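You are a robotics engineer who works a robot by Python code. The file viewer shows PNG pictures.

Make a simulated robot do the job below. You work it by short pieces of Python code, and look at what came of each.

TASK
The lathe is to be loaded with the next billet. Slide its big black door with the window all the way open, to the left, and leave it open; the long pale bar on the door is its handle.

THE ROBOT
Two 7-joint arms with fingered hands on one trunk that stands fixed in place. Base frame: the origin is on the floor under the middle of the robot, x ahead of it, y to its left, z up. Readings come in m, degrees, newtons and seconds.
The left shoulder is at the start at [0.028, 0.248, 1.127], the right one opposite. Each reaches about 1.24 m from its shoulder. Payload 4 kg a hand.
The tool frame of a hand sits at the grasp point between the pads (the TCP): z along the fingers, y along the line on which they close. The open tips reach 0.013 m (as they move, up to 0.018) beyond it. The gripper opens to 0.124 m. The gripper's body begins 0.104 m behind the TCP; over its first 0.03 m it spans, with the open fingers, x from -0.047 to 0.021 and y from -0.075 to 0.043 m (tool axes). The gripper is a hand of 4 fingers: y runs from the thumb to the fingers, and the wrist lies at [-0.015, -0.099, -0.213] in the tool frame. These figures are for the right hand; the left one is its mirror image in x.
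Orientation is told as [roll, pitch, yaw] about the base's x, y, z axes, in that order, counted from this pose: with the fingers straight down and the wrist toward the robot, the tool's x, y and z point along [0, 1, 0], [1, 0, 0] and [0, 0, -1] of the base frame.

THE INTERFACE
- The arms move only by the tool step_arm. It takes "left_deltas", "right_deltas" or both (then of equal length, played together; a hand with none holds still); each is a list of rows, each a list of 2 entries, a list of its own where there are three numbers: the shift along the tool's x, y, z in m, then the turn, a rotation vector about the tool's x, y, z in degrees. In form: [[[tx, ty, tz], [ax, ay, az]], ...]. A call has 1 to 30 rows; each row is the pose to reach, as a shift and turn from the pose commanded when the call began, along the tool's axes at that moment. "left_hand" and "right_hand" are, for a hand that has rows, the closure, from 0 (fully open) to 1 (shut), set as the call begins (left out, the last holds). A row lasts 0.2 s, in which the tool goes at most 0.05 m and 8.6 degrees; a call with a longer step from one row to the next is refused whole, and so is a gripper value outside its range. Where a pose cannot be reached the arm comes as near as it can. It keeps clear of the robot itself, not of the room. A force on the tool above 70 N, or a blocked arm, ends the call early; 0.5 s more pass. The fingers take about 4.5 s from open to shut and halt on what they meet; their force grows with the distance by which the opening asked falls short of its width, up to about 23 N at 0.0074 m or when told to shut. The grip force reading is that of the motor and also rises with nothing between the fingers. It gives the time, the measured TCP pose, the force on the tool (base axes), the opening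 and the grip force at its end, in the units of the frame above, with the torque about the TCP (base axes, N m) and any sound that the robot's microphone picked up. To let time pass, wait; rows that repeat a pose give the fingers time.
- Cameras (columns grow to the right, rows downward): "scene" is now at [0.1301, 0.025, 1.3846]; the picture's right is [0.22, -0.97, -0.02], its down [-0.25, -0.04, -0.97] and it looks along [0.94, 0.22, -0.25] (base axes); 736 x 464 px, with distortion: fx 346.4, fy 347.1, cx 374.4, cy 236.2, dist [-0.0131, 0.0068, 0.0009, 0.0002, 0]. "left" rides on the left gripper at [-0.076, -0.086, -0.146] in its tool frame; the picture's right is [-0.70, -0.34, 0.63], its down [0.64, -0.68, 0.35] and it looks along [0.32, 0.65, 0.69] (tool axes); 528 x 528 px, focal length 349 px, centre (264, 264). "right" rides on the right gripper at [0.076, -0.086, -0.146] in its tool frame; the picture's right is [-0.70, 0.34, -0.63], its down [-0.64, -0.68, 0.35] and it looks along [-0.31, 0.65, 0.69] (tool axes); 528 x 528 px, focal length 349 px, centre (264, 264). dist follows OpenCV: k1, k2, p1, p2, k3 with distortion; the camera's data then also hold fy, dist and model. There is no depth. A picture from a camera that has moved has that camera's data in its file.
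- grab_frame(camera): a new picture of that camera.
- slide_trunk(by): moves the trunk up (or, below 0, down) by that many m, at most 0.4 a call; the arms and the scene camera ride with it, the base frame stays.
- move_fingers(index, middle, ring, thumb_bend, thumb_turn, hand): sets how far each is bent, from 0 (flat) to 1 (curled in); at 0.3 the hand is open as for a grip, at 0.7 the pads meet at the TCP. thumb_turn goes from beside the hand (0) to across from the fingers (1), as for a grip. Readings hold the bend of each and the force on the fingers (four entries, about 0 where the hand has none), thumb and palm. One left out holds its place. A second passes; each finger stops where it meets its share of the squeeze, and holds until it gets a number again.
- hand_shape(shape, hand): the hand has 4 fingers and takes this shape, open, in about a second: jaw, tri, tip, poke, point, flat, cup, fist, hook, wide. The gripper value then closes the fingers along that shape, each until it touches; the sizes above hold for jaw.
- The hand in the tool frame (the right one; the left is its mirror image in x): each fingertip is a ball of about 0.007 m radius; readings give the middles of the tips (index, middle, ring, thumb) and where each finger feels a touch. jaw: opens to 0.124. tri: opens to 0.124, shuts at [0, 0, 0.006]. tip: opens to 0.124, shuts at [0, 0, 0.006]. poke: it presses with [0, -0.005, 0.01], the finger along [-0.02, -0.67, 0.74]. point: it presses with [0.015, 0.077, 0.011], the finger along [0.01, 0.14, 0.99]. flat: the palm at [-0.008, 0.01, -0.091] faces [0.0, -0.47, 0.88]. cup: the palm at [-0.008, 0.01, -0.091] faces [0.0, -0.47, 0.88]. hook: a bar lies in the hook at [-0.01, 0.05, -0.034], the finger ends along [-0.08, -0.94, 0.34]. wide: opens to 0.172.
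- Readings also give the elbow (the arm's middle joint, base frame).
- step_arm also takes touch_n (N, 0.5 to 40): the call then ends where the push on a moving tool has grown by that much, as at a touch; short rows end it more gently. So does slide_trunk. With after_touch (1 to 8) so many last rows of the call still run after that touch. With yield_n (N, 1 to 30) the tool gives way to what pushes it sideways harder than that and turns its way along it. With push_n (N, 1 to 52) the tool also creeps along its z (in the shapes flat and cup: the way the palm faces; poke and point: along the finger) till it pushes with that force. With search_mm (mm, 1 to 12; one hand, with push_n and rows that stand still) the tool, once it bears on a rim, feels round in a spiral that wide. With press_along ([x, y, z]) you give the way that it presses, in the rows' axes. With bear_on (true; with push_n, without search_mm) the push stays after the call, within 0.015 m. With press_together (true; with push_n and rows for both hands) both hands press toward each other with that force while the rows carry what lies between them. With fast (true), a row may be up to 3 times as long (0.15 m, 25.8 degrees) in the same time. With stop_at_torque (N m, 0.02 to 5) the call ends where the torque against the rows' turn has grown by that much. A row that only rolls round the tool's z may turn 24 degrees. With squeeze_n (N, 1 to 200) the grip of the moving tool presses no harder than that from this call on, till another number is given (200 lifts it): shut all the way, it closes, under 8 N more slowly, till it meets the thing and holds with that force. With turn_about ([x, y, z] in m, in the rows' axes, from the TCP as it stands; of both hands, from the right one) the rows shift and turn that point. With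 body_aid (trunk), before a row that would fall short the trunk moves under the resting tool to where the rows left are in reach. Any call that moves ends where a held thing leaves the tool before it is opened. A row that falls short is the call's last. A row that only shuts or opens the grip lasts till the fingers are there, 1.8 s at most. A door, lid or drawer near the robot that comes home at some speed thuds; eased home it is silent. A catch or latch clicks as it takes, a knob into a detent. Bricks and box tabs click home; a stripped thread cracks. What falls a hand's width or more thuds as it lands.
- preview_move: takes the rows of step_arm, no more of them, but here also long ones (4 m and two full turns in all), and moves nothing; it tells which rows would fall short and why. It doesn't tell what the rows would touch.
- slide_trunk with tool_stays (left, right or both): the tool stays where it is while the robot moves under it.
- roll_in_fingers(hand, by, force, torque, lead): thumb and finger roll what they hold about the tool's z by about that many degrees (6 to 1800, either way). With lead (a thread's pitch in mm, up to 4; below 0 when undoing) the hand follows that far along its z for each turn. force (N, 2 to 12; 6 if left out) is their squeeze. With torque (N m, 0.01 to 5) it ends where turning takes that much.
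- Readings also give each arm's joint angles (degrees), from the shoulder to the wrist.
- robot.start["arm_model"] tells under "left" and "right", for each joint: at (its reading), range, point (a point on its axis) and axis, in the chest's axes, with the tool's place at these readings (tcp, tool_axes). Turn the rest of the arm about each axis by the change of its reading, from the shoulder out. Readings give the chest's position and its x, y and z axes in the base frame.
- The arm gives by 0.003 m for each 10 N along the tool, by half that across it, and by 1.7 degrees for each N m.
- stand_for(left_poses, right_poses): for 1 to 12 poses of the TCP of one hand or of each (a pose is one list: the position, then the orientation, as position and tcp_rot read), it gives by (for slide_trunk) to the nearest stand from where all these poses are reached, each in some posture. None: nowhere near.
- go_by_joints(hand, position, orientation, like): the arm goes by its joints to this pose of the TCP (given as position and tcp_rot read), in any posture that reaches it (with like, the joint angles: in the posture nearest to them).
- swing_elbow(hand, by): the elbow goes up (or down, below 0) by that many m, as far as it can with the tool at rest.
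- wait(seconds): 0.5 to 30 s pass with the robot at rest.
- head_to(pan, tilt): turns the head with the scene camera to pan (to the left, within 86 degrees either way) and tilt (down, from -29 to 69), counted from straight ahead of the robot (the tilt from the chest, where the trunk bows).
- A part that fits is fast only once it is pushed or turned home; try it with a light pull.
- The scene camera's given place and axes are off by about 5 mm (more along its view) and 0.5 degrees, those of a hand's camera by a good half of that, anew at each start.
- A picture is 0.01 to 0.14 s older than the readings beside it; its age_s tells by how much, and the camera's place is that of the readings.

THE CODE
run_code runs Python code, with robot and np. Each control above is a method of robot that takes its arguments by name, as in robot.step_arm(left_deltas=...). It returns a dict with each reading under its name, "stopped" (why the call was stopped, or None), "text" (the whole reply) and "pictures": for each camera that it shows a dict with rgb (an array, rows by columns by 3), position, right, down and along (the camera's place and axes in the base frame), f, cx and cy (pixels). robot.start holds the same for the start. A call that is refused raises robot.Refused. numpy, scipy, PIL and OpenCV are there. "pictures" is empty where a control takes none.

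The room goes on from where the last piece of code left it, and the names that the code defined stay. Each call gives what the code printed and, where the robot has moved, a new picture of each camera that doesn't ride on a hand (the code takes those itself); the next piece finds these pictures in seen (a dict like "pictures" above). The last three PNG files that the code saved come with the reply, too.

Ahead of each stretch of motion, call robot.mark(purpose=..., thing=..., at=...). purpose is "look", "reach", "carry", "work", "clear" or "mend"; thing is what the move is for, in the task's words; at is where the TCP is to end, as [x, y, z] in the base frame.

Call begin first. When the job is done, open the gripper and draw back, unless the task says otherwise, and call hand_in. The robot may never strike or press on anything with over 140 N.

Request:
begin()

```text
The code runs in /workdir/runs/start0.
time_s: 0.0
left_position: [0.5385, 0.4943, 1.443]
left_tcp_rot: [-0.1, 0.1, 0.0]
left_contact_force: [-0.5, -0.3, 0.3]
left_moment: [0.01, 0.0, 0.0]
left_gripper_width: 0.1238
left_finger_force: 0.0
left_shape: jaw
left_bend: [0.3, 0.3, 0.3, 0.3, 0.98]
left_finger forces: [0.0, 0.0, 0.0, 0.0, 0.1, 0.0]
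left_fingertips: [[-0.0087, 0.0695, 0.0052], [0.0091, 0.0679, 0.0047], [0.0264, 0.0696, 0.0003], [-0.0007, -0.0696, 0.0014]]
left_joint angles: [6.8, 122.8, 35.4, 96.8, 115.6, -82.7, 24.5]
left_elbow: [0.048, 0.6735, 1.4294]
right_position: [0.5362, -0.0004, 1.5024]
right_tcp_rot: [-0.1, 0.0, -0.1]
right_contact_force: [-0.6, -0.5, 1.3]
right_moment: [0.0, -0.04, -0.03]
right_gripper_width: 0.1239
right_finger_force: 0.1
right_shape: jaw
right_bend: [0.3, 0.3, 0.3, 0.3, 0.98]
right_finger forces: [0.0, 0.0, 0.1, 0.0, 0.0, 0.0]
right_fingertips: [[0.0088, 0.0692, 0.0049], [-0.0087, 0.0693, 0.0037], [-0.0264, 0.07, -0.0001], [-0.0003, -0.0691, 0.0012]]
right_joint angles: [144.8, 25.4, -81.7, 91.3, 102.0, -103.2, 68.2]
right_elbow: [0.3378, -0.4406, 1.4994]
trunk travel left (down, up): [-0.287, 0.191]
chest position: [-0.0093, 0.0031, 1.1288]
chest axes: [[0.9958, -0.0002, -0.0918], [0.0, 1.0, -0.0026], [0.0918, 0.0026, 0.9958]]
head pan, tilt: [12.9, 9.4]
at 0 s; pictures: scene
```

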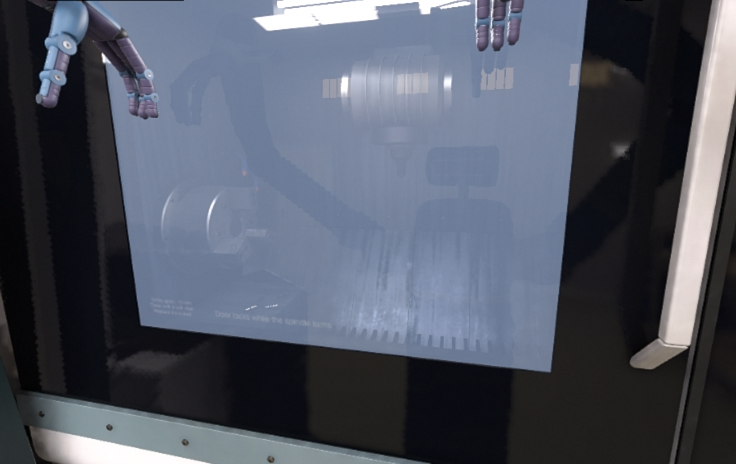

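```python
from PIL import Image
import json
print({k:v for k,v in robot.start.items() if k not in('pictures','text')})
def save(p,name,s=1):
    im=Image.fromarray(np.asarray(p['rgb']).astype('uint8'))
    if s!=1: im=im.resize((int(im.width*s),int(im.height*s)),Image.LANCZOS)
    im.save(name)
P0={}
for c in ['scene','left','right']:
    r=robot.grab_frame(camera=c)
    p=r['pictures'][c];P0[c]=p
    print(c,{k:v for k,v in p.items() if k!='rgb'})
    save(p,c+'0.png',2 if c=='scene' else 1.5)
```

```text
{'stopped': None, 'time_s': 0.0, 'left_position': [0.5385, 0.4943, 1.443], 'left_tcp_rot': [-0.1, 0.1, 0.0], 'left_contact_force': [-0.5, -0.3, 0.3], 'left_moment': [0.01, 0.0, 0.0], 'left_gripper_width': 0.1238, 'left_finger_force': 0.0, 'left_shape': 'jaw', 'left_bend': [0.3, 0.3, 0.3, 0.3, 0.98], 'left_finger forces': [0.0, 0.0, 0.0, 0.0, 0.1, 0.0], 'left_fingertips': [[-0.0087, 0.0695, 0.0052], [0.0091, 0.0679, 0.0047], [0.0264, 0.0696, 0.0003], [-0.0007, -0.0696, 0.0014]], 'left_joint angles': [6.8, 122.8, 35.4, 96.8, 115.6, -82.7, 24.5], 'left_elbow': [0.048, 0.6735, 1.4294], 'right_position': [0.5362, -0.0004, 1.5024], 'right_tcp_rot': [-0.1, 0.0, -0.1], 'right_contact_force': [-0.6, -0.5, 1.3], 'right_moment': [0.0, -0.04, -0.03], 'right_gripper_width': 0.1239, 'right_finger_force': 0.1, 'right_shape': 'jaw', 'right_bend': [0.3, 0.3, 0.3, 0.3, 0.98], 'right_finger forces': [0.0, 0.0, 0.1, 0.0, 0.0, 0.0], 'right_fingertips': [[0.0088, 0.0692, 0.0049], [-0.0087, 0.0693, 0.0037], [-0.0264, 0.07, -0.0001], [-0.0003, -0.0691, 0.0012]], 'right_joint angles': [144.8, 25.4, -81.7, 91.3, 102.0, -103.2, 68.2], 'right_elbow': [0.3378, -0.4406, 1.4994], 'trunk travel left (down, up)': [-0.287, 0.191], 'chest position': [-0.0093, 0.0031, 1.1288], 'chest axes': [[0.9958, -0.0002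, -0.0918], [0.0, 1.0, -0.0026], [0.0918, 0.0026, 0.9958]], 'head pan, tilt': [12.9, 9.4], 'arm_model': {'left': {'at': [6.84, 122.84, 35.36, 96.77, 115.61, -82.72, 24.45], 'range': [[-66.0, 170.0], [-23.0, 147.0], [-147.0, 147.0], [2.0, 144.0], [-164.0, 164.0], [-115.0, 115.0], [-172.0, 172.0]], 'point': [[0.0362, 0.1598, 0.0022], [0.0362, 0.2451, 0.0024], [0.0258, 0.376, 0.0867], [0.0291, 0.6698, 0.3047], [0.1455, 0.6356, 0.4057], [0.3912, 0.5012, 0.5734], [0.4283, 0.5014, 0.5327]], 'axis': [[0.0002, -1.0, -0.0026], [0.9925, -0.0001, 0.1222], [0.0664, -0.8388, -0.5404], [0.658, 0.444, -0.6082], [-0.7527, 0.4118, -0.5137], [-0.3047, -0.9095, -0.2827], [-0.6743, -0.0037, 0.7385]], 'slides': [False, False, False, False, False, False, False], 'tcp': [0.5099, 0.4871, 0.3704], 'tool_axes': [[-0.0011, 1.0, 0.004], [0.9956, 0.0007, 0.0941], [0.0941, 0.0041, -0.9956]]}, 'right': {'at': [144.83, 25.42, -81.69, 91.31, 102.04, -103.19, 68.18], 'range': [[-66.0, 170.0], [-23.0, 147.0], [-147.0, 147.0], [2.0, 144.0], [-164.0, 164.0], [-115.0, 115.0], [-172.0, 172.0]], 'point': [[0.0363, -0.1657, 0.0014], [0.0363, -0.251, 0.0011], [0.1171, -0.3183, 0.1164], [0.3103, -0.4425, 0.4011], [0.3467, -0.319, 0.4924], [0.3836, -0.0245, 0.6283], [0.4207, -0.0243, 0.5877]], 'axis': [[0.0002, -1.0, -0.0026], [0.8192, 0.0017, -0.5735], [0.5181, -0.4311, 0.7388], [-0.8462, -0.1321, 0.5163], [0.1131, 0.9022, 0.4163], [0.6858, -0.374, 0.6243], [0.6741, 0.0034, -0.7386]], 'slides': [False, False, False, False, False, False, False], 'tcp': [0.5023, -0.0086, 0.4254], 'tool_axes': [[-0.0003, 1.0, 0.0043], [0.9956, -0.0001, 0.0939], [0.0939, 0.0043, -0.9956]]}}}
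scene {'position': array([0.1301, 0.025 , 1.3846]), 'right': array([ 0.2216, -0.975 , -0.0179]), 'down': array([-0.2492, -0.0389, -0.9677]), 'along': array([ 0.9427,  0.2189, -0.2516]), 'f': 346.4, 'cx': 374.4, 'cy': 236.2, 'fy': 347.1, 'dist': array([-0.0131,  0.0068,  0.0009,  0.0002,  0.    ]), 'model': 'radial', 'age_s': 0.11}
left {'position': array([0.4525, 0.4187, 1.5895]), 'right': array([-0.336 , -0.6973, -0.6331]), 'down': array([-0.6831,  0.6433, -0.346 ]), 'along': array([ 0.6486,  0.3162, -0.6924]), 'f': 348.9, 'cx': 264.0, 'cy': 264.0, 'age_s': 0.105}
right {'position': array([0.4503, 0.0759, 1.6477]), 'right': array([ 0.3375, -0.6954,  0.6345]), 'down': array([-0.6822, -0.6451, -0.3441]), 'along': array([ 0.6487, -0.3167, -0.6921]), 'f': 348.9, 'cx': 264.0, 'cy': 264.0, 'age_s': 0.099}
at 0 s; pictures: scene0.png, left0.png, right0.png
```

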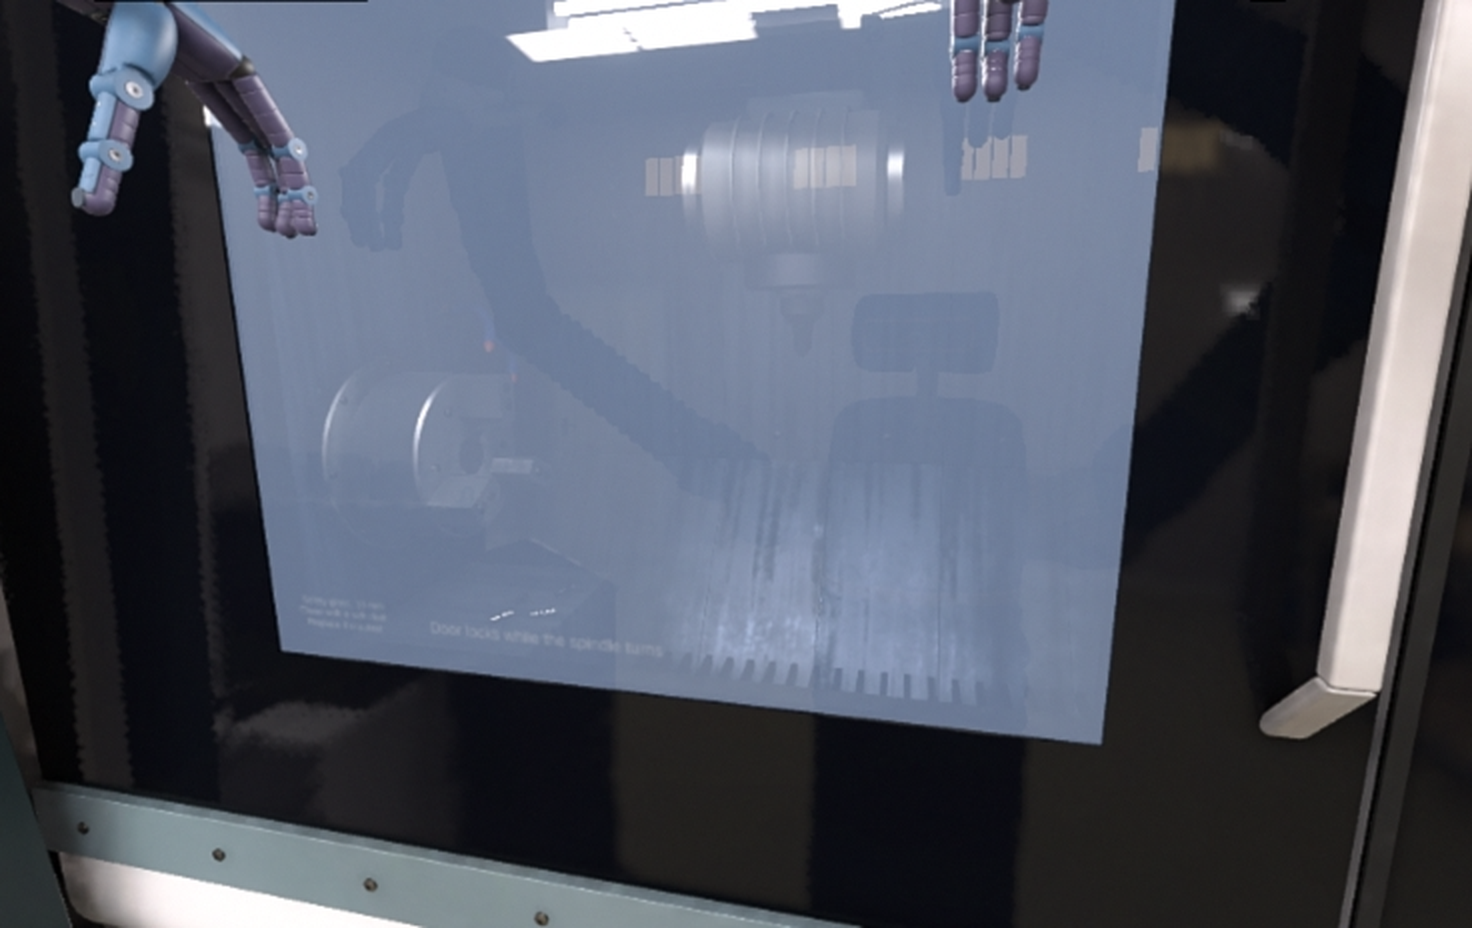

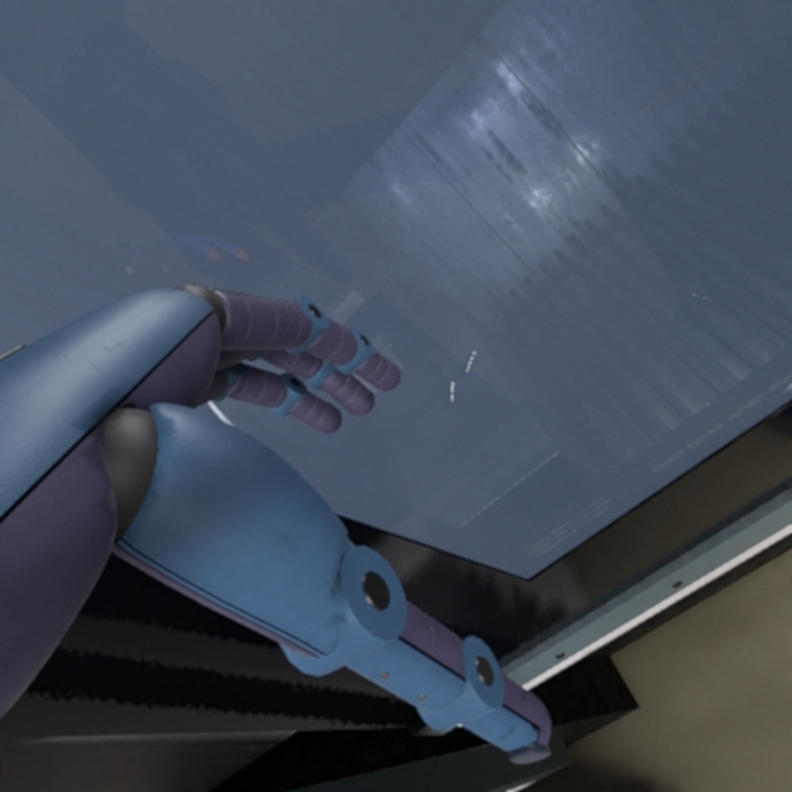

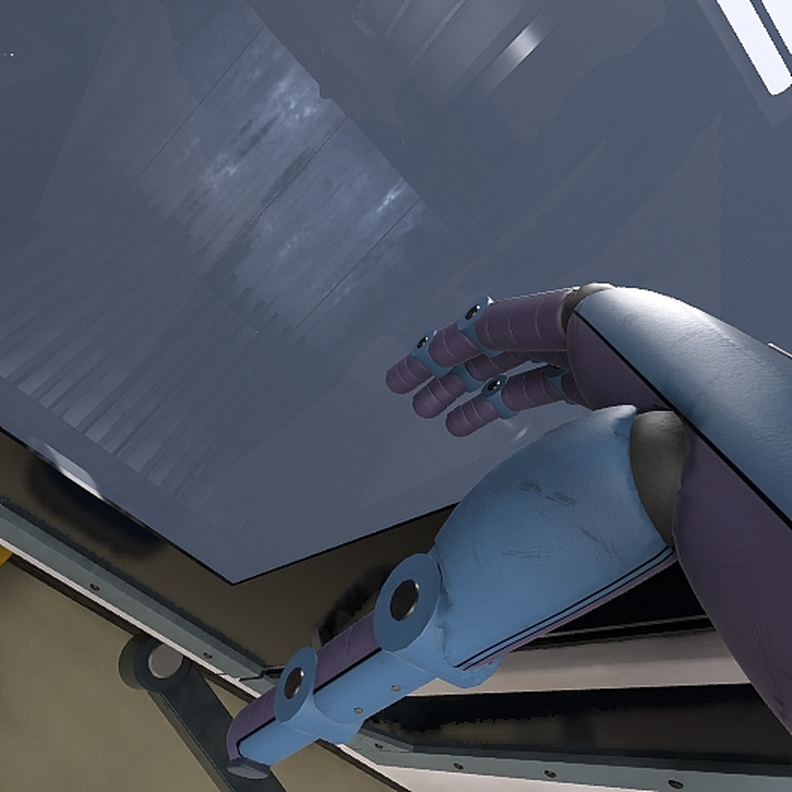

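```python
import cv2
def ray(p,u,v):
    K=np.array([[p['f'],0,p['cx']],[0,p.get('fy',p['f']),p['cy']],[0,0,1.]])
    d=np.array(p.get('dist',np.zeros(5)),float)
    x,y=cv2.undistortPoints(np.array([[[u,v]]],float),K,d)[0,0]
    r=x*np.array(p['right'])+y*np.array(p['down'])+np.array(p['along'])
    return np.array(p['position'],float),r/np.linalg.norm(r)
def tri(*rs):
    A=np.zeros((3,3));b=np.zeros(3)
    for o,d in rs:
        M=np.eye(3)-np.outer(d,d);A+=M;b+=M@o
    X=np.linalg.solve(A,b)
    return X,[float(np.linalg.norm(np.cross(X-o,d))) for o,d in rs]
def proj(p,X):
    X=np.array(X,float)-p['position']
    c=np.array([X@p['right'],X@p['down'],X@p['along']])
    K=np.array([[p['f'],0,p['cx']],[0,p.get('fy',p['f']),p['cy']],[0,0,1.]])
    d=np.array(p.get('dist',np.zeros(5)),float)
    return cv2.projectPoints(c[None],np.zeros(3),np.zeros(3),K,d)[0][0,0]
np.set_printoptions(precision=4,suppress=True)
print(tri(ray(P0['scene'],140.3,325.3),ray(P0['left'],529/1.5,579/1.5)))
print(tri(ray(P0['scene'],551,372),ray(P0['right'],233/1.5,583/1.5)))
import time
ims=[]
for i in range(3):
    r=robot.grab_frame(camera='scene');p=r['pictures']['scene'];print(r.get('time_s'),r['text'][:200])
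    ims.append(np.asarray(p['rgb'])[160:340,140:340]);time.sleep(0.3)
im=Image.fromarray(np.hstack(ims).astype('uint8'));im=im.resize((1800,540),Image.LANCZOS);im.save('chuck.png')
```

```text
(array([0.6309, 0.6215, 1.0494]), [0.001746027631577988, 0.0017460276315781477])
(array([ 0.6266, -0.1234,  1.0519]), [0.00454612746826734, 0.0045461274682672475])
None taken
None taken
None taken
at 0 s; pictures: chuck.png
```

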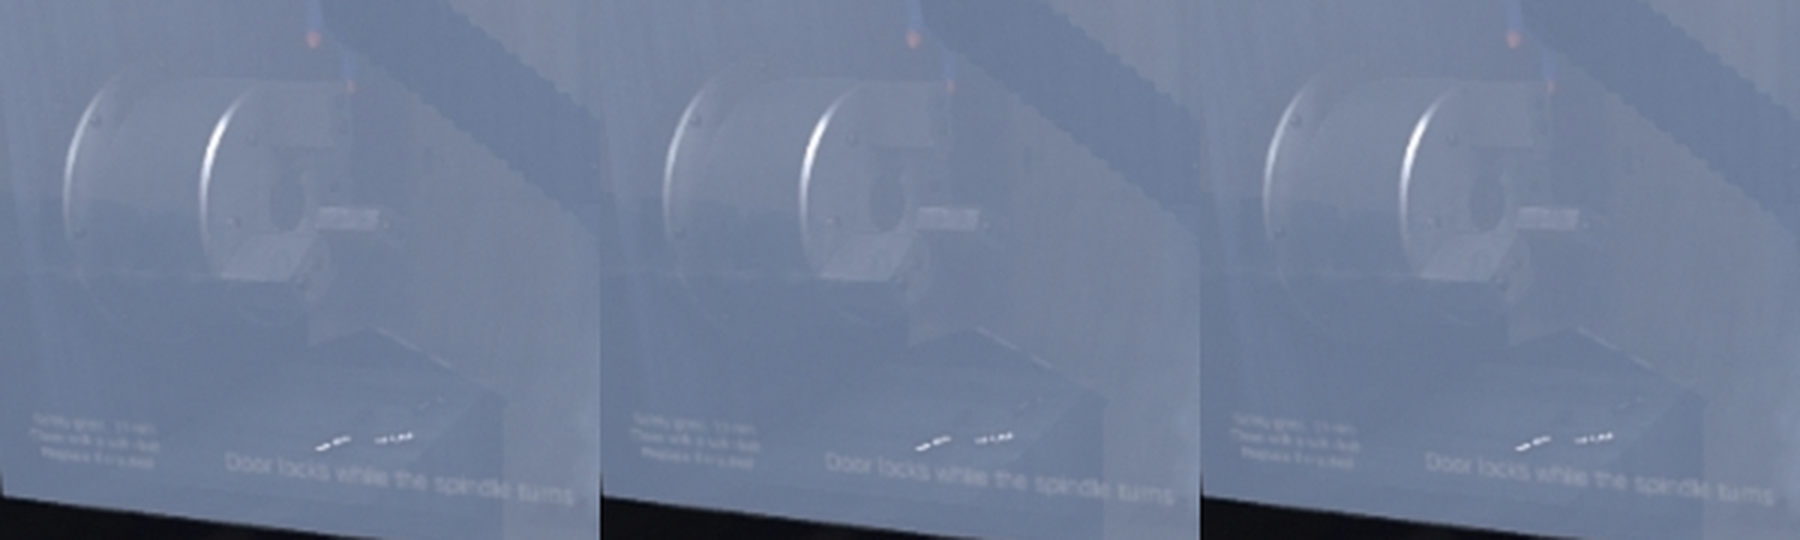

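```python
robot.mark(purpose="look",thing="door handle",at=robot.start['right_position'])
r=robot.head_to(pan=-25,tilt=0)
print(r['text'])
p=robot.grab_frame(camera='scene')['pictures']['scene'];P1=p
print({k:v for k,v in p.items() if k!='rgb'})
save(p,'s1.png',2)
```

```text
time_s: 1.4
left_position: [0.5382, 0.4944, 1.4429]
left_tcp_rot: [-0.1, 0.1, 0.0]
left_contact_force: [0.5, -0.2, 0.4]
left_moment: [-0.04, 0.04, -0.02]
left_gripper_width: 0.1238
left_finger_force: 0.1
left_shape: jaw
left_bend: [0.3, 0.3, 0.3, 0.3, 0.98]
left_finger forces: [0.0, 0.0, 0.1, 0.0, 0.0, 0.1]
left_fingertips: [[-0.0087, 0.0695, 0.0052], [0.0091, 0.0679, 0.0047], [0.0264, 0.0696, 0.0003], [-0.0007, -0.0696, 0.0014]]
left_joint angles: [6.9, 122.8, 35.4, 96.8, 115.7, -82.8, 24.5]
left_elbow: [0.0509, 0.6719, 1.4262]
right_position: [0.5364, -0.0006, 1.5023]
right_tcp_rot: [-0.1, 0.0, -0.1]
right_contact_force: [-0.5, -0.1, -0.2]
right_moment: [0.02, 0.02, -0.02]
right_gripper_width: 0.1239
right_finger_force: 0.1
right_shape: jaw
right_bend: [0.3, 0.3, 0.3, 0.3, 0.98]
right_finger forces: [0.0, 0.0, 0.1, 0.0, 0.0, 0.1]
right_fingertips: [[0.0088, 0.0692, 0.0049], [-0.0087, 0.0693, 0.0037], [-0.0264, 0.07, -0.0001], [-0.0003, -0.0691, 0.0012]]
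right_joint angles: [144.8, 25.4, -81.7, 91.3, 102.1, -103.2, 68.1]
right_elbow: [0.3379, -0.4385, 1.5014]
trunk travel left (down, up): [-0.287, 0.191]
chest position: [-0.0092, 0.0031, 1.1288]
chest axes: [[0.9958, -0.0002, -0.0918], [0.0, 1.0, -0.0026], [0.0918, 0.0026, 0.9958]]
head pan, tilt: [-24.9, 0.1]
{'position': array([ 0.1226, -0.0359,  1.4009]), 'right': array([-0.4199, -0.9067,  0.0411]), 'down': array([-0.0936, -0.0017, -0.9956]), 'along': array([ 0.9027, -0.4219, -0.0842]), 'f': 346.4, 'cx': 374.4, 'cy': 236.2, 'fy': 347.1, 'dist': array([-0.0131,  0.0068,  0.0009,  0.0002,  0.    ]), 'model': 'radial', 'age_s': 0.112}
at 1 s; pictures: scene, s1.png
```

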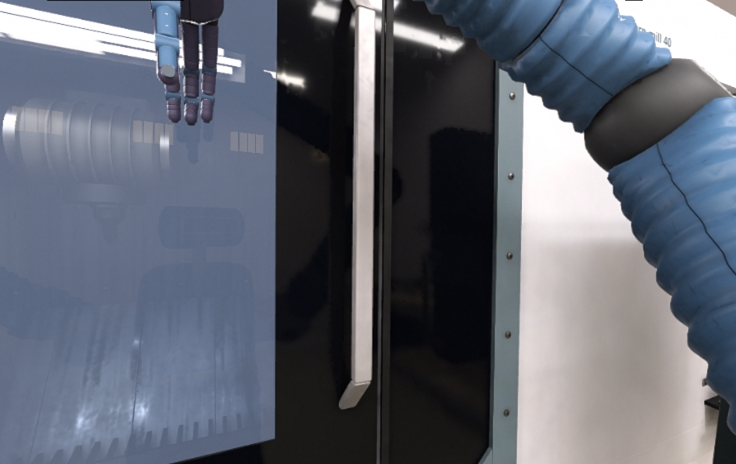

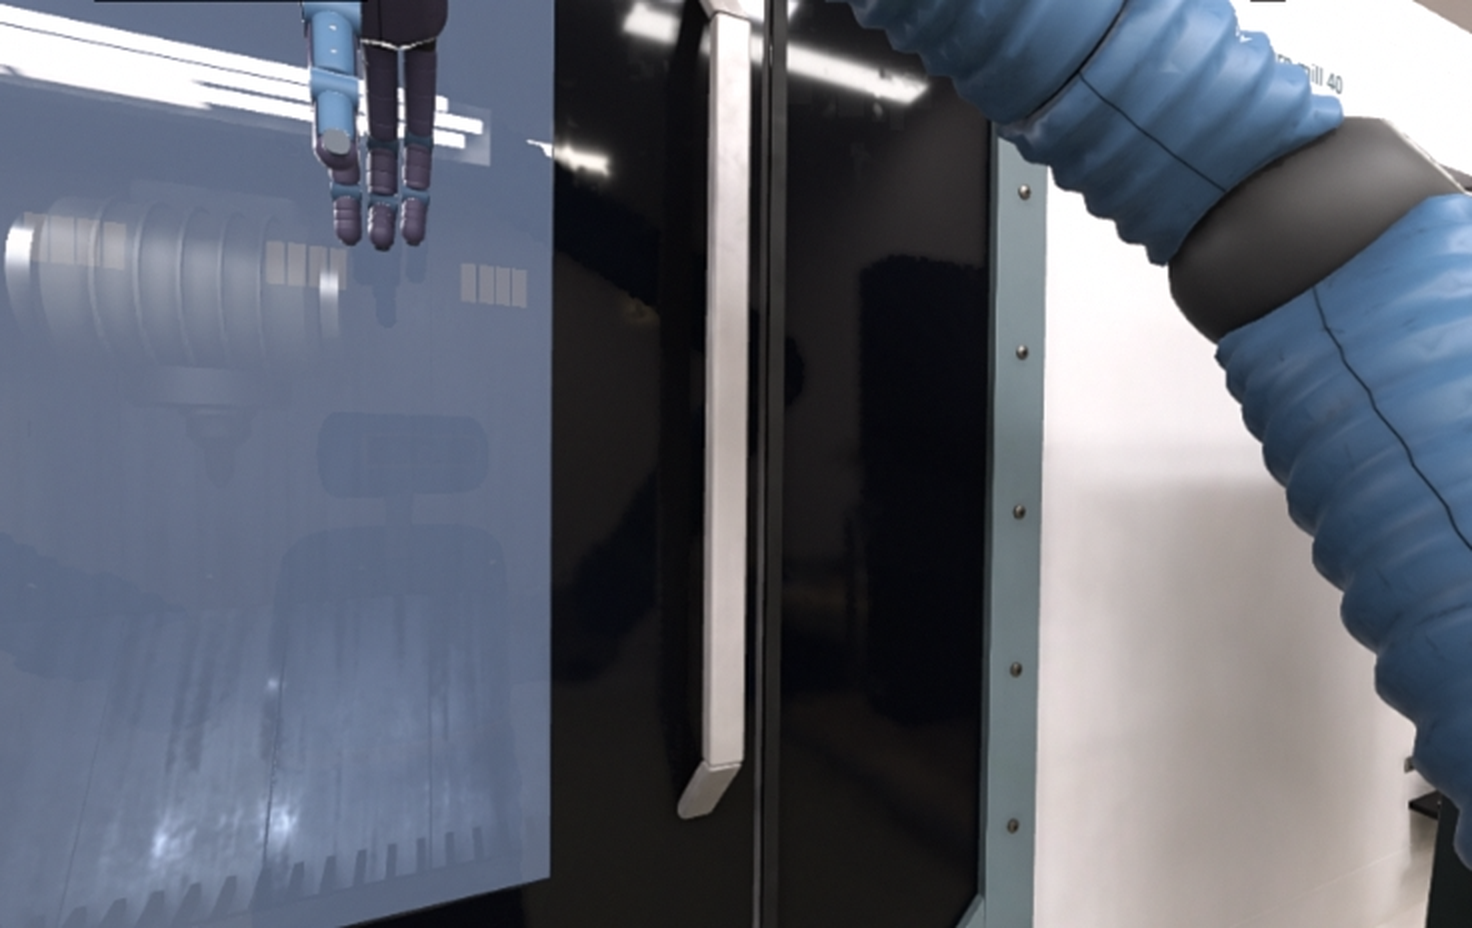

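```python
def crop(p,box,s,gain=1.0,gamma=1.0):
    a=np.asarray(p['rgb']).astype(float)/255
    a=np.clip((a*gain),0,1)**gamma
    im=Image.fromarray((a*255).astype('uint8')).crop(box)
    return im.resize((int(im.width*s),int(im.height*s)),Image.BICUBIC)
crop(P0['scene'],(616,310,716,390),10,gamma=.7).save('a.png')
crop(P1,(320,350,420,430),10,gamma=.7).save('b.png')
crop(P0['right'],(180,360,528,528),4,gamma=.6).save('c.png')
def onx(r,x):
    o,d=r;return o+d*(x-o[0])/d[0]
print(tri(ray(P0['scene'],551,372),ray(P0['right'],233/1.5,583/1.5),ray(P1,275,438.5)))
for uv in [(275,438.5),(277,1),(341,408),(351,406),(379,400),(385,400)]:
    print(uv,onx(ray(P1,*uv),0.63))
```

```text
(array([ 0.6265, -0.1223,  1.0506]), [0.005980102203403967, 0.0032317780080019726, 0.0030539220710329887])
(275, 438.5) [ 0.63   -0.1206  1.0459]
(277, 1) [ 0.63   -0.1126  1.6737]
(341, 408) [ 0.63   -0.2255  1.0718]
(351, 406) [ 0.63   -0.243   1.0715]
(379, 400) [ 0.63   -0.2945  1.0713]
(385, 400) [ 0.63   -0.3062  1.0688]
at 1 s; pictures: a.png, b.png, c.png
```

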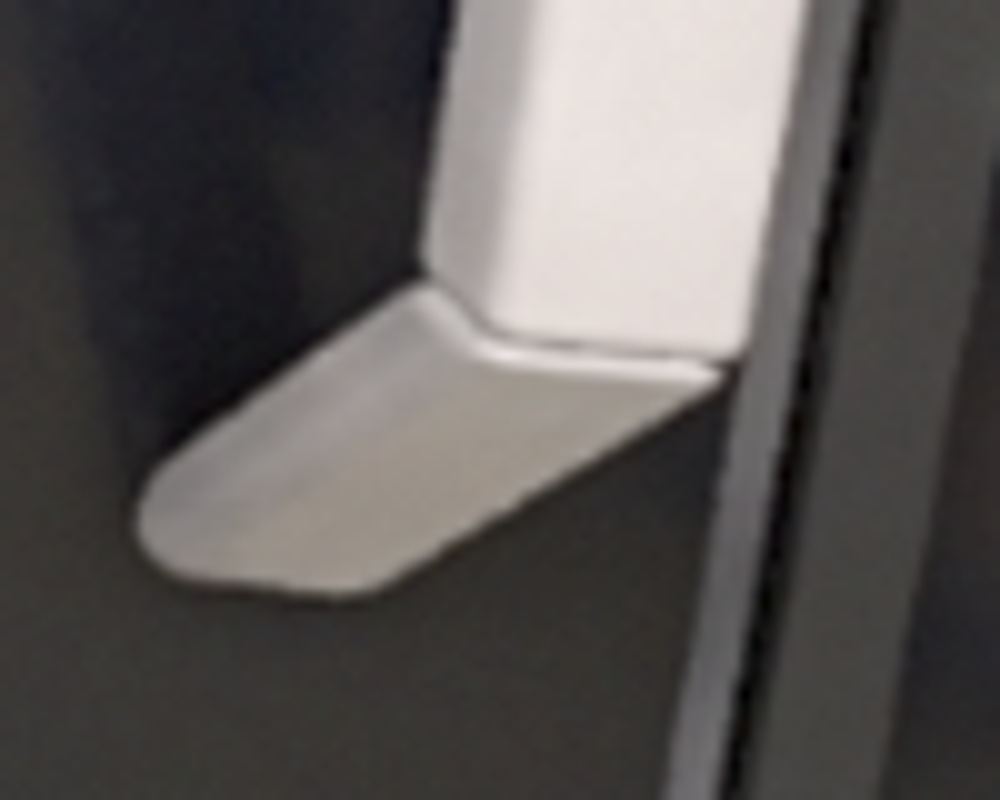

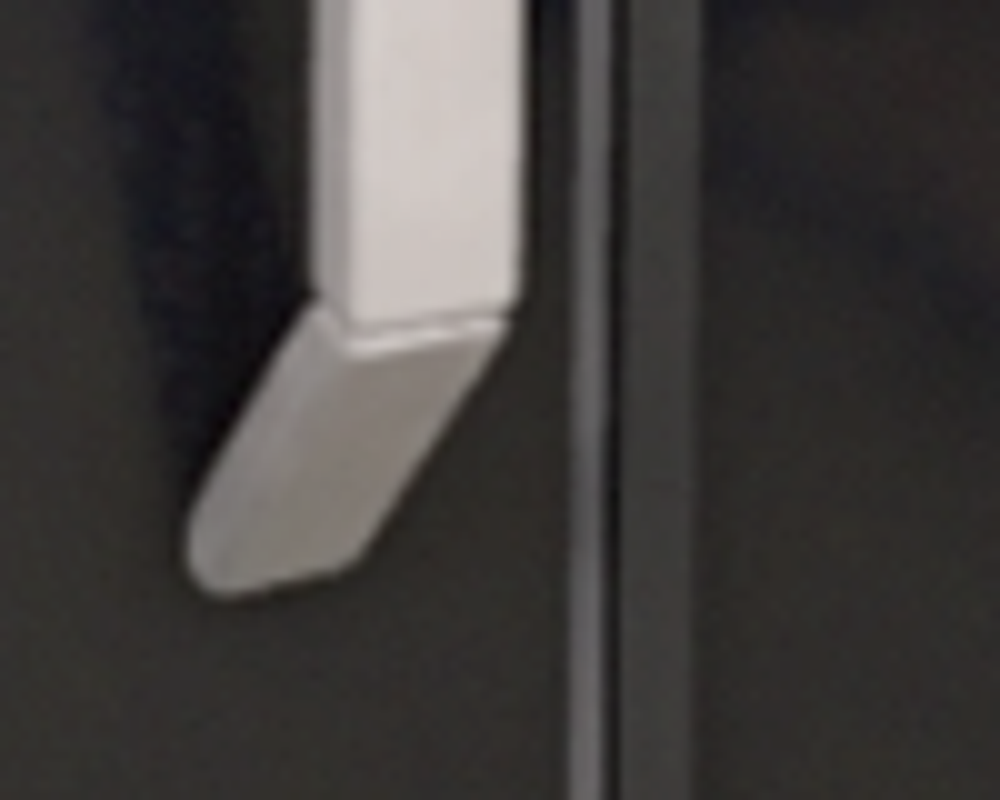

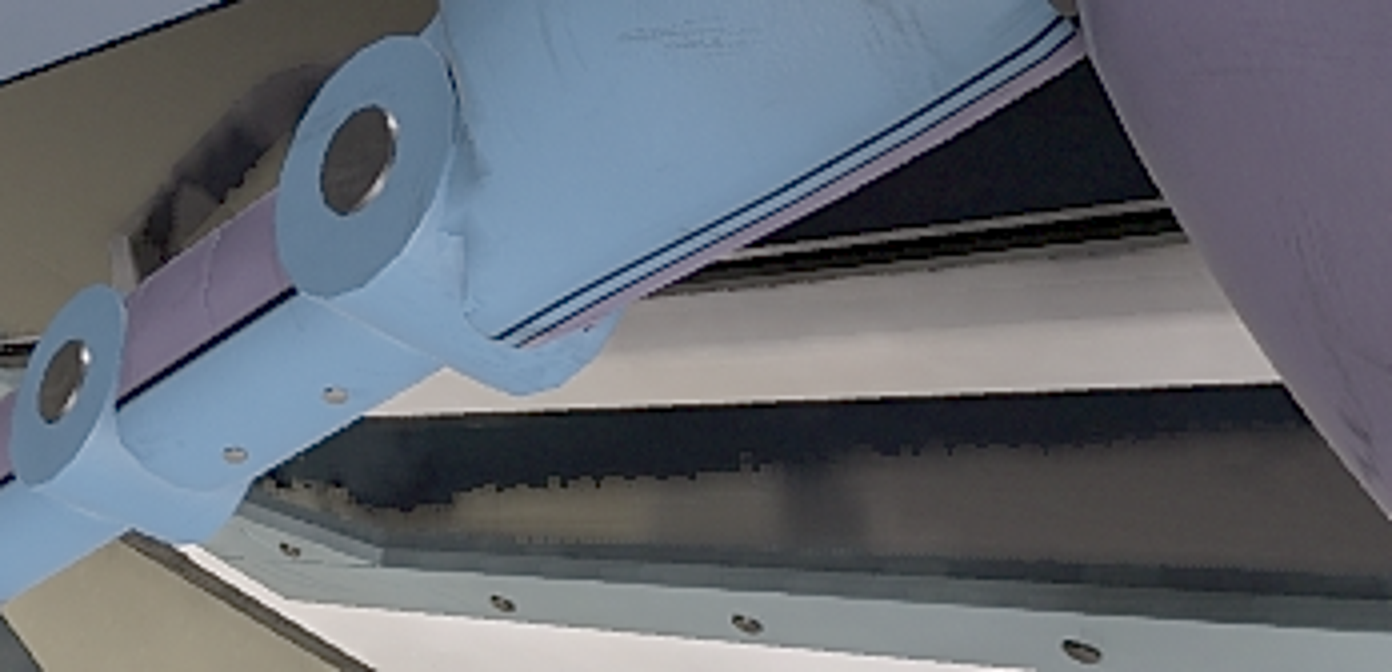

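```python
def xy(*rs):
    A=np.zeros((2,2));b=np.zeros(2)
    for o,d in rs:
        d=d[:2]/np.linalg.norm(d[:2]);M=np.eye(2)-np.outer(d,d);A+=M;b+=M@o[:2]
    X=np.linalg.solve(A,b)
    return X,[round(float(np.cross(np.r_[X-o[:2],0],np.r_[d[:2],0]/np.linalg.norm(d[:2]))[2]),4) for o,d in rs]
A=lambda u,v:ray(P0['scene'],616+u/10-.5,310+v/10-.5)
B=lambda u,v:ray(P1,320+u/10-.5,350+v/10-.5)
C=lambda u,v:ray(P0['right'],180+u/4-.5,360+v/4-.5)
print('FR',xy(A(752,320),A(805,5),B(522,280),B(530,5),C(370,415),C(1280,382)))
print('FL',xy(A(495,310),A(540,5),B(350,300),B(353,5),C(620,350),C(1230,315)))
print('BL',xy(A(422,250),A(455,5),B(310,280),B(313,5),C(650,298),C(1190,240)))
print(tri(A(745,355),B(517,308)),tri(A(490,338),B(352,332)),tri(A(370,595),B(355,570)))
for f,uv in [(A,(370,595)),(A,(180,580)),(B,(355,570)),(B,(220,598)),(C,(120,235))]: print(onx(f(*uv),0.63))
for x in [.56,.57,.58,.59]: print(x,onx(B(517,308),x),onx(B(352,332),x),onx(A(745,355),x),onx(A(490,338),x),onx(ray(P1,374.5,9),x),onx(C(1280,382),x))
```

```text
FR (array([ 0.5881, -0.2626]), [-0.0057, -0.0039, 0.0034, 0.004, -0.0084, 0.0107])
FL (array([ 0.5956, -0.2381]), [-0.0072, -0.0053, 0.0046, 0.0058, -0.0033, 0.0058])
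BL (array([ 0.6107, -0.2374]), [-0.0071, -0.0054, 0.0046, 0.0057, -0.0038, 0.0065])
(array([ 0.5124, -0.2214,  1.1784]), [0.0011701039379805778, 0.001170103937980425]) (array([ 0.5153, -0.2   ,  1.1768]), [0.00042505686427186094, 0.0004250568642715755]) (array([ 0.5627, -0.2213,  1.1145]), [0.0011571517685604034, 0.0011571517685603707])
[ 0.63   -0.2589  1.0739]
[ 0.63   -0.2354  1.0731]
[ 0.63   -0.2502  1.0691]
[ 0.63   -0.2264  1.0694]
[ 0.63   -0.2252  1.0718]
0.56 [ 0.56   -0.2447  1.1497] [ 0.56   -0.2188  1.1508] [ 0.56   -0.2514  1.1542] [ 0.56   -0.2258  1.1533] [ 0.56   -0.2269  1.6602] [ 0.56   -0.1725  1.5491]
0.57 [ 0.57   -0.2495  1.144 ] [ 0.57   -0.223   1.1451] [ 0.57   -0.2578  1.1488] [ 0.57   -0.2316  1.1479] [ 0.57   -0.2312  1.6661] [ 0.57   -0.1952  1.5401]
0.58 [ 0.58   -0.2542  1.1382] [ 0.58   -0.2272  1.1394] [ 0.58   -0.2643  1.1434] [ 0.58   -0.2375  1.1425] [ 0.58   -0.2356  1.672 ] [ 0.58   -0.2178  1.5311]
0.59 [ 0.59   -0.259   1.1325] [ 0.59   -0.2314  1.1337] [ 0.59   -0.2707  1.1381] [ 0.59   -0.2433  1.1371] [ 0.59   -0.24    1.6779] [ 0.59   -0.2405  1.5221]
at 1 s; pictures: none, as the robot has not moved
```

```python
robot.mark(purpose="look",thing="the door's way to the left",at=robot.start['right_position'])
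r=robot.head_to(pan=50,tilt=8)
p=robot.grab_frame(camera='scene')['pictures']['scene'];P2=p;R2=r
print({k:v for k,v in p.items() if k!='rgb'})
crop(p,(0,0,736,464),2,gamma=.65).save('s2.png')
```

```text
{'position': array([0.0984, 0.0773, 1.3898]), 'right': array([ 0.7629, -0.6428, -0.0686]), 'down': array([-0.1794, -0.1086, -0.9778]), 'along': array([ 0.6211,  0.7583, -0.1982]), 'f': 346.4, 'cx': 374.4, 'cy': 236.2, 'fy': 347.1, 'dist': array([-0.0131,  0.0068,  0.0009,  0.0002,  0.    ]), 'model': 'radial', 'age_s': 0.108}
at 3 s; pictures: scene, s2.png
```

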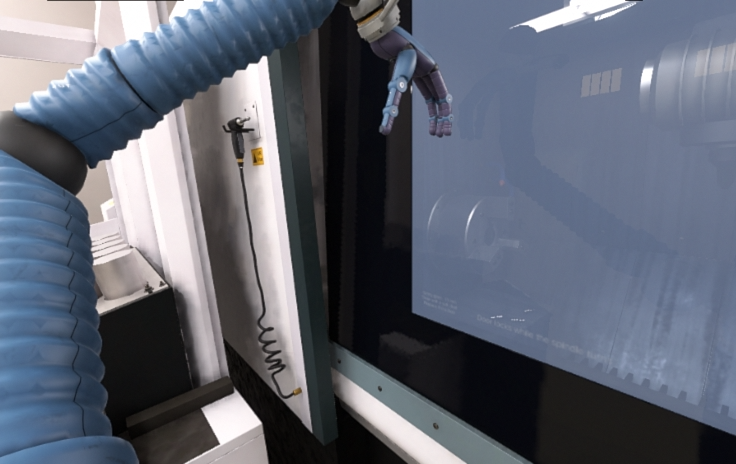

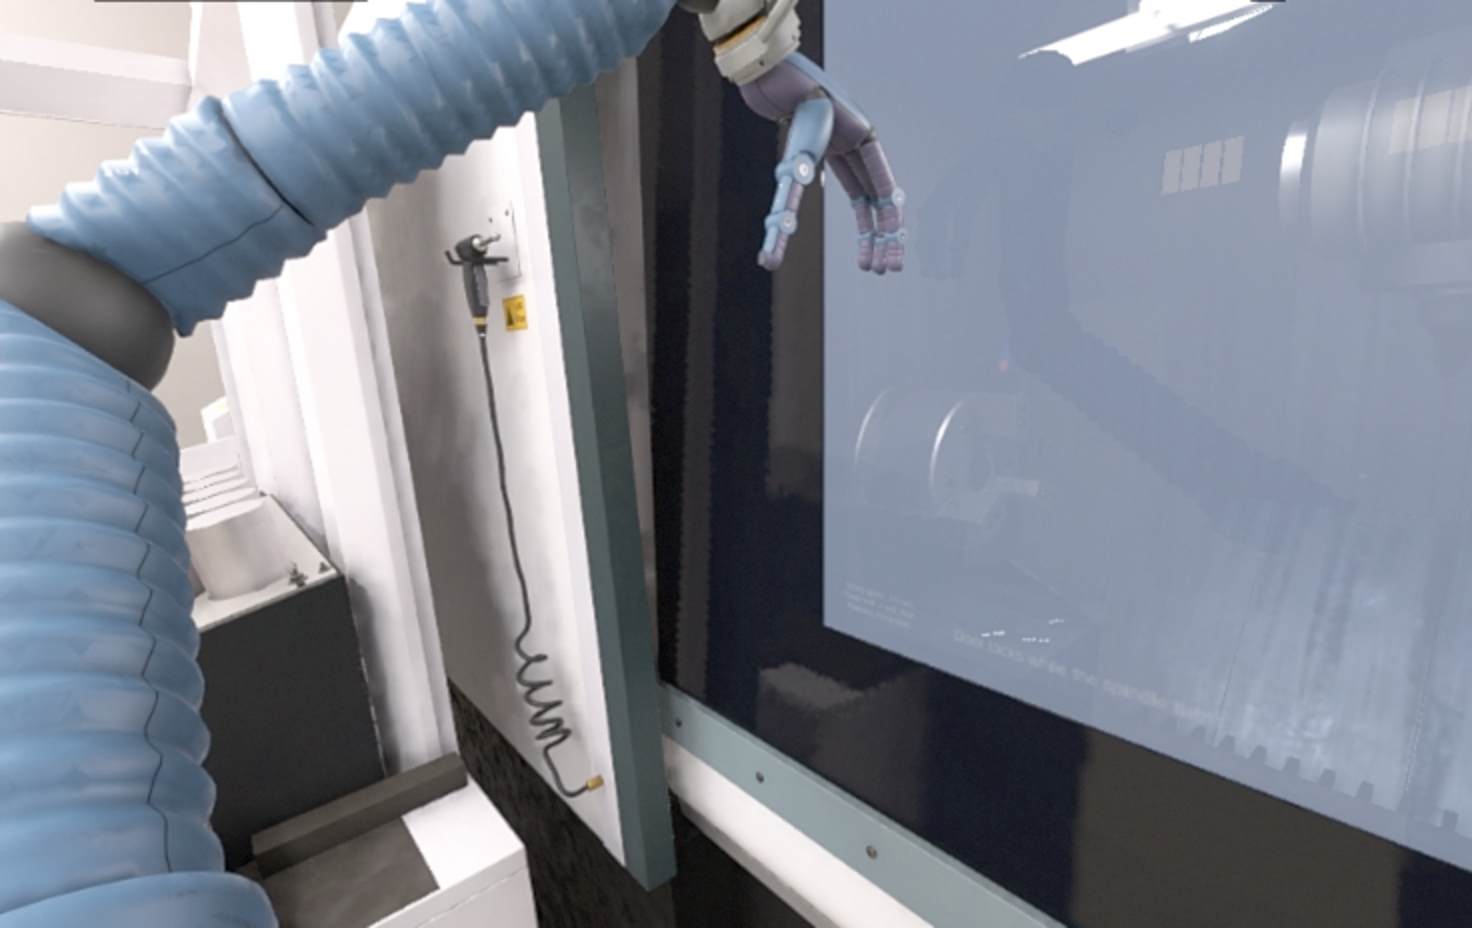

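```python
crop(P0['left'],(280,340,528,528),5,gamma=.5).save('a.png')
crop(P2,(280,300,460,464),6,gamma=.6).save('b.png')
crop(P0['right'],(0,300,528,528),3,gamma=.6).save('c.png')
for p in (P0['scene'],P1,P2):
    for h in('left','right'):
        Rm=np.array([[0,1,0],[1,0,0],[0,0,-1.]]).T
        print(h,[proj(p,np.array(robot.start[h+'_position'])+Rm@np.array(t)).round(1).tolist() for t in robot.start[h+'_fingertips']])
```

```text
left [[154.2, 115.5], [143.8, 115.5], [135.2, 113.1], [51.5, 103.1]]
right [[473.4, 47.8], [488.7, 45.6], [504.4, 41.0], [493.3, -2.4]]
left [[-1308.2, 31.8], [-1635.6, -3.7], [-1985.2, -54.3], [-49625.4, -5677.2]]
right [[173.2, 117.0], [189.8, 118.0], [206.0, 117.0], [168.1, 77.9]]
left [[443.4, 133.6], [435.1, 134.4], [428.3, 133.0], [381.8, 131.2]]
right [[1009.5, -46.1], [1082.1, -68.9], [1177.7, -104.5], [1262.8, -219.8]]
at 3 s; pictures: a.png, b.png, c.png
```

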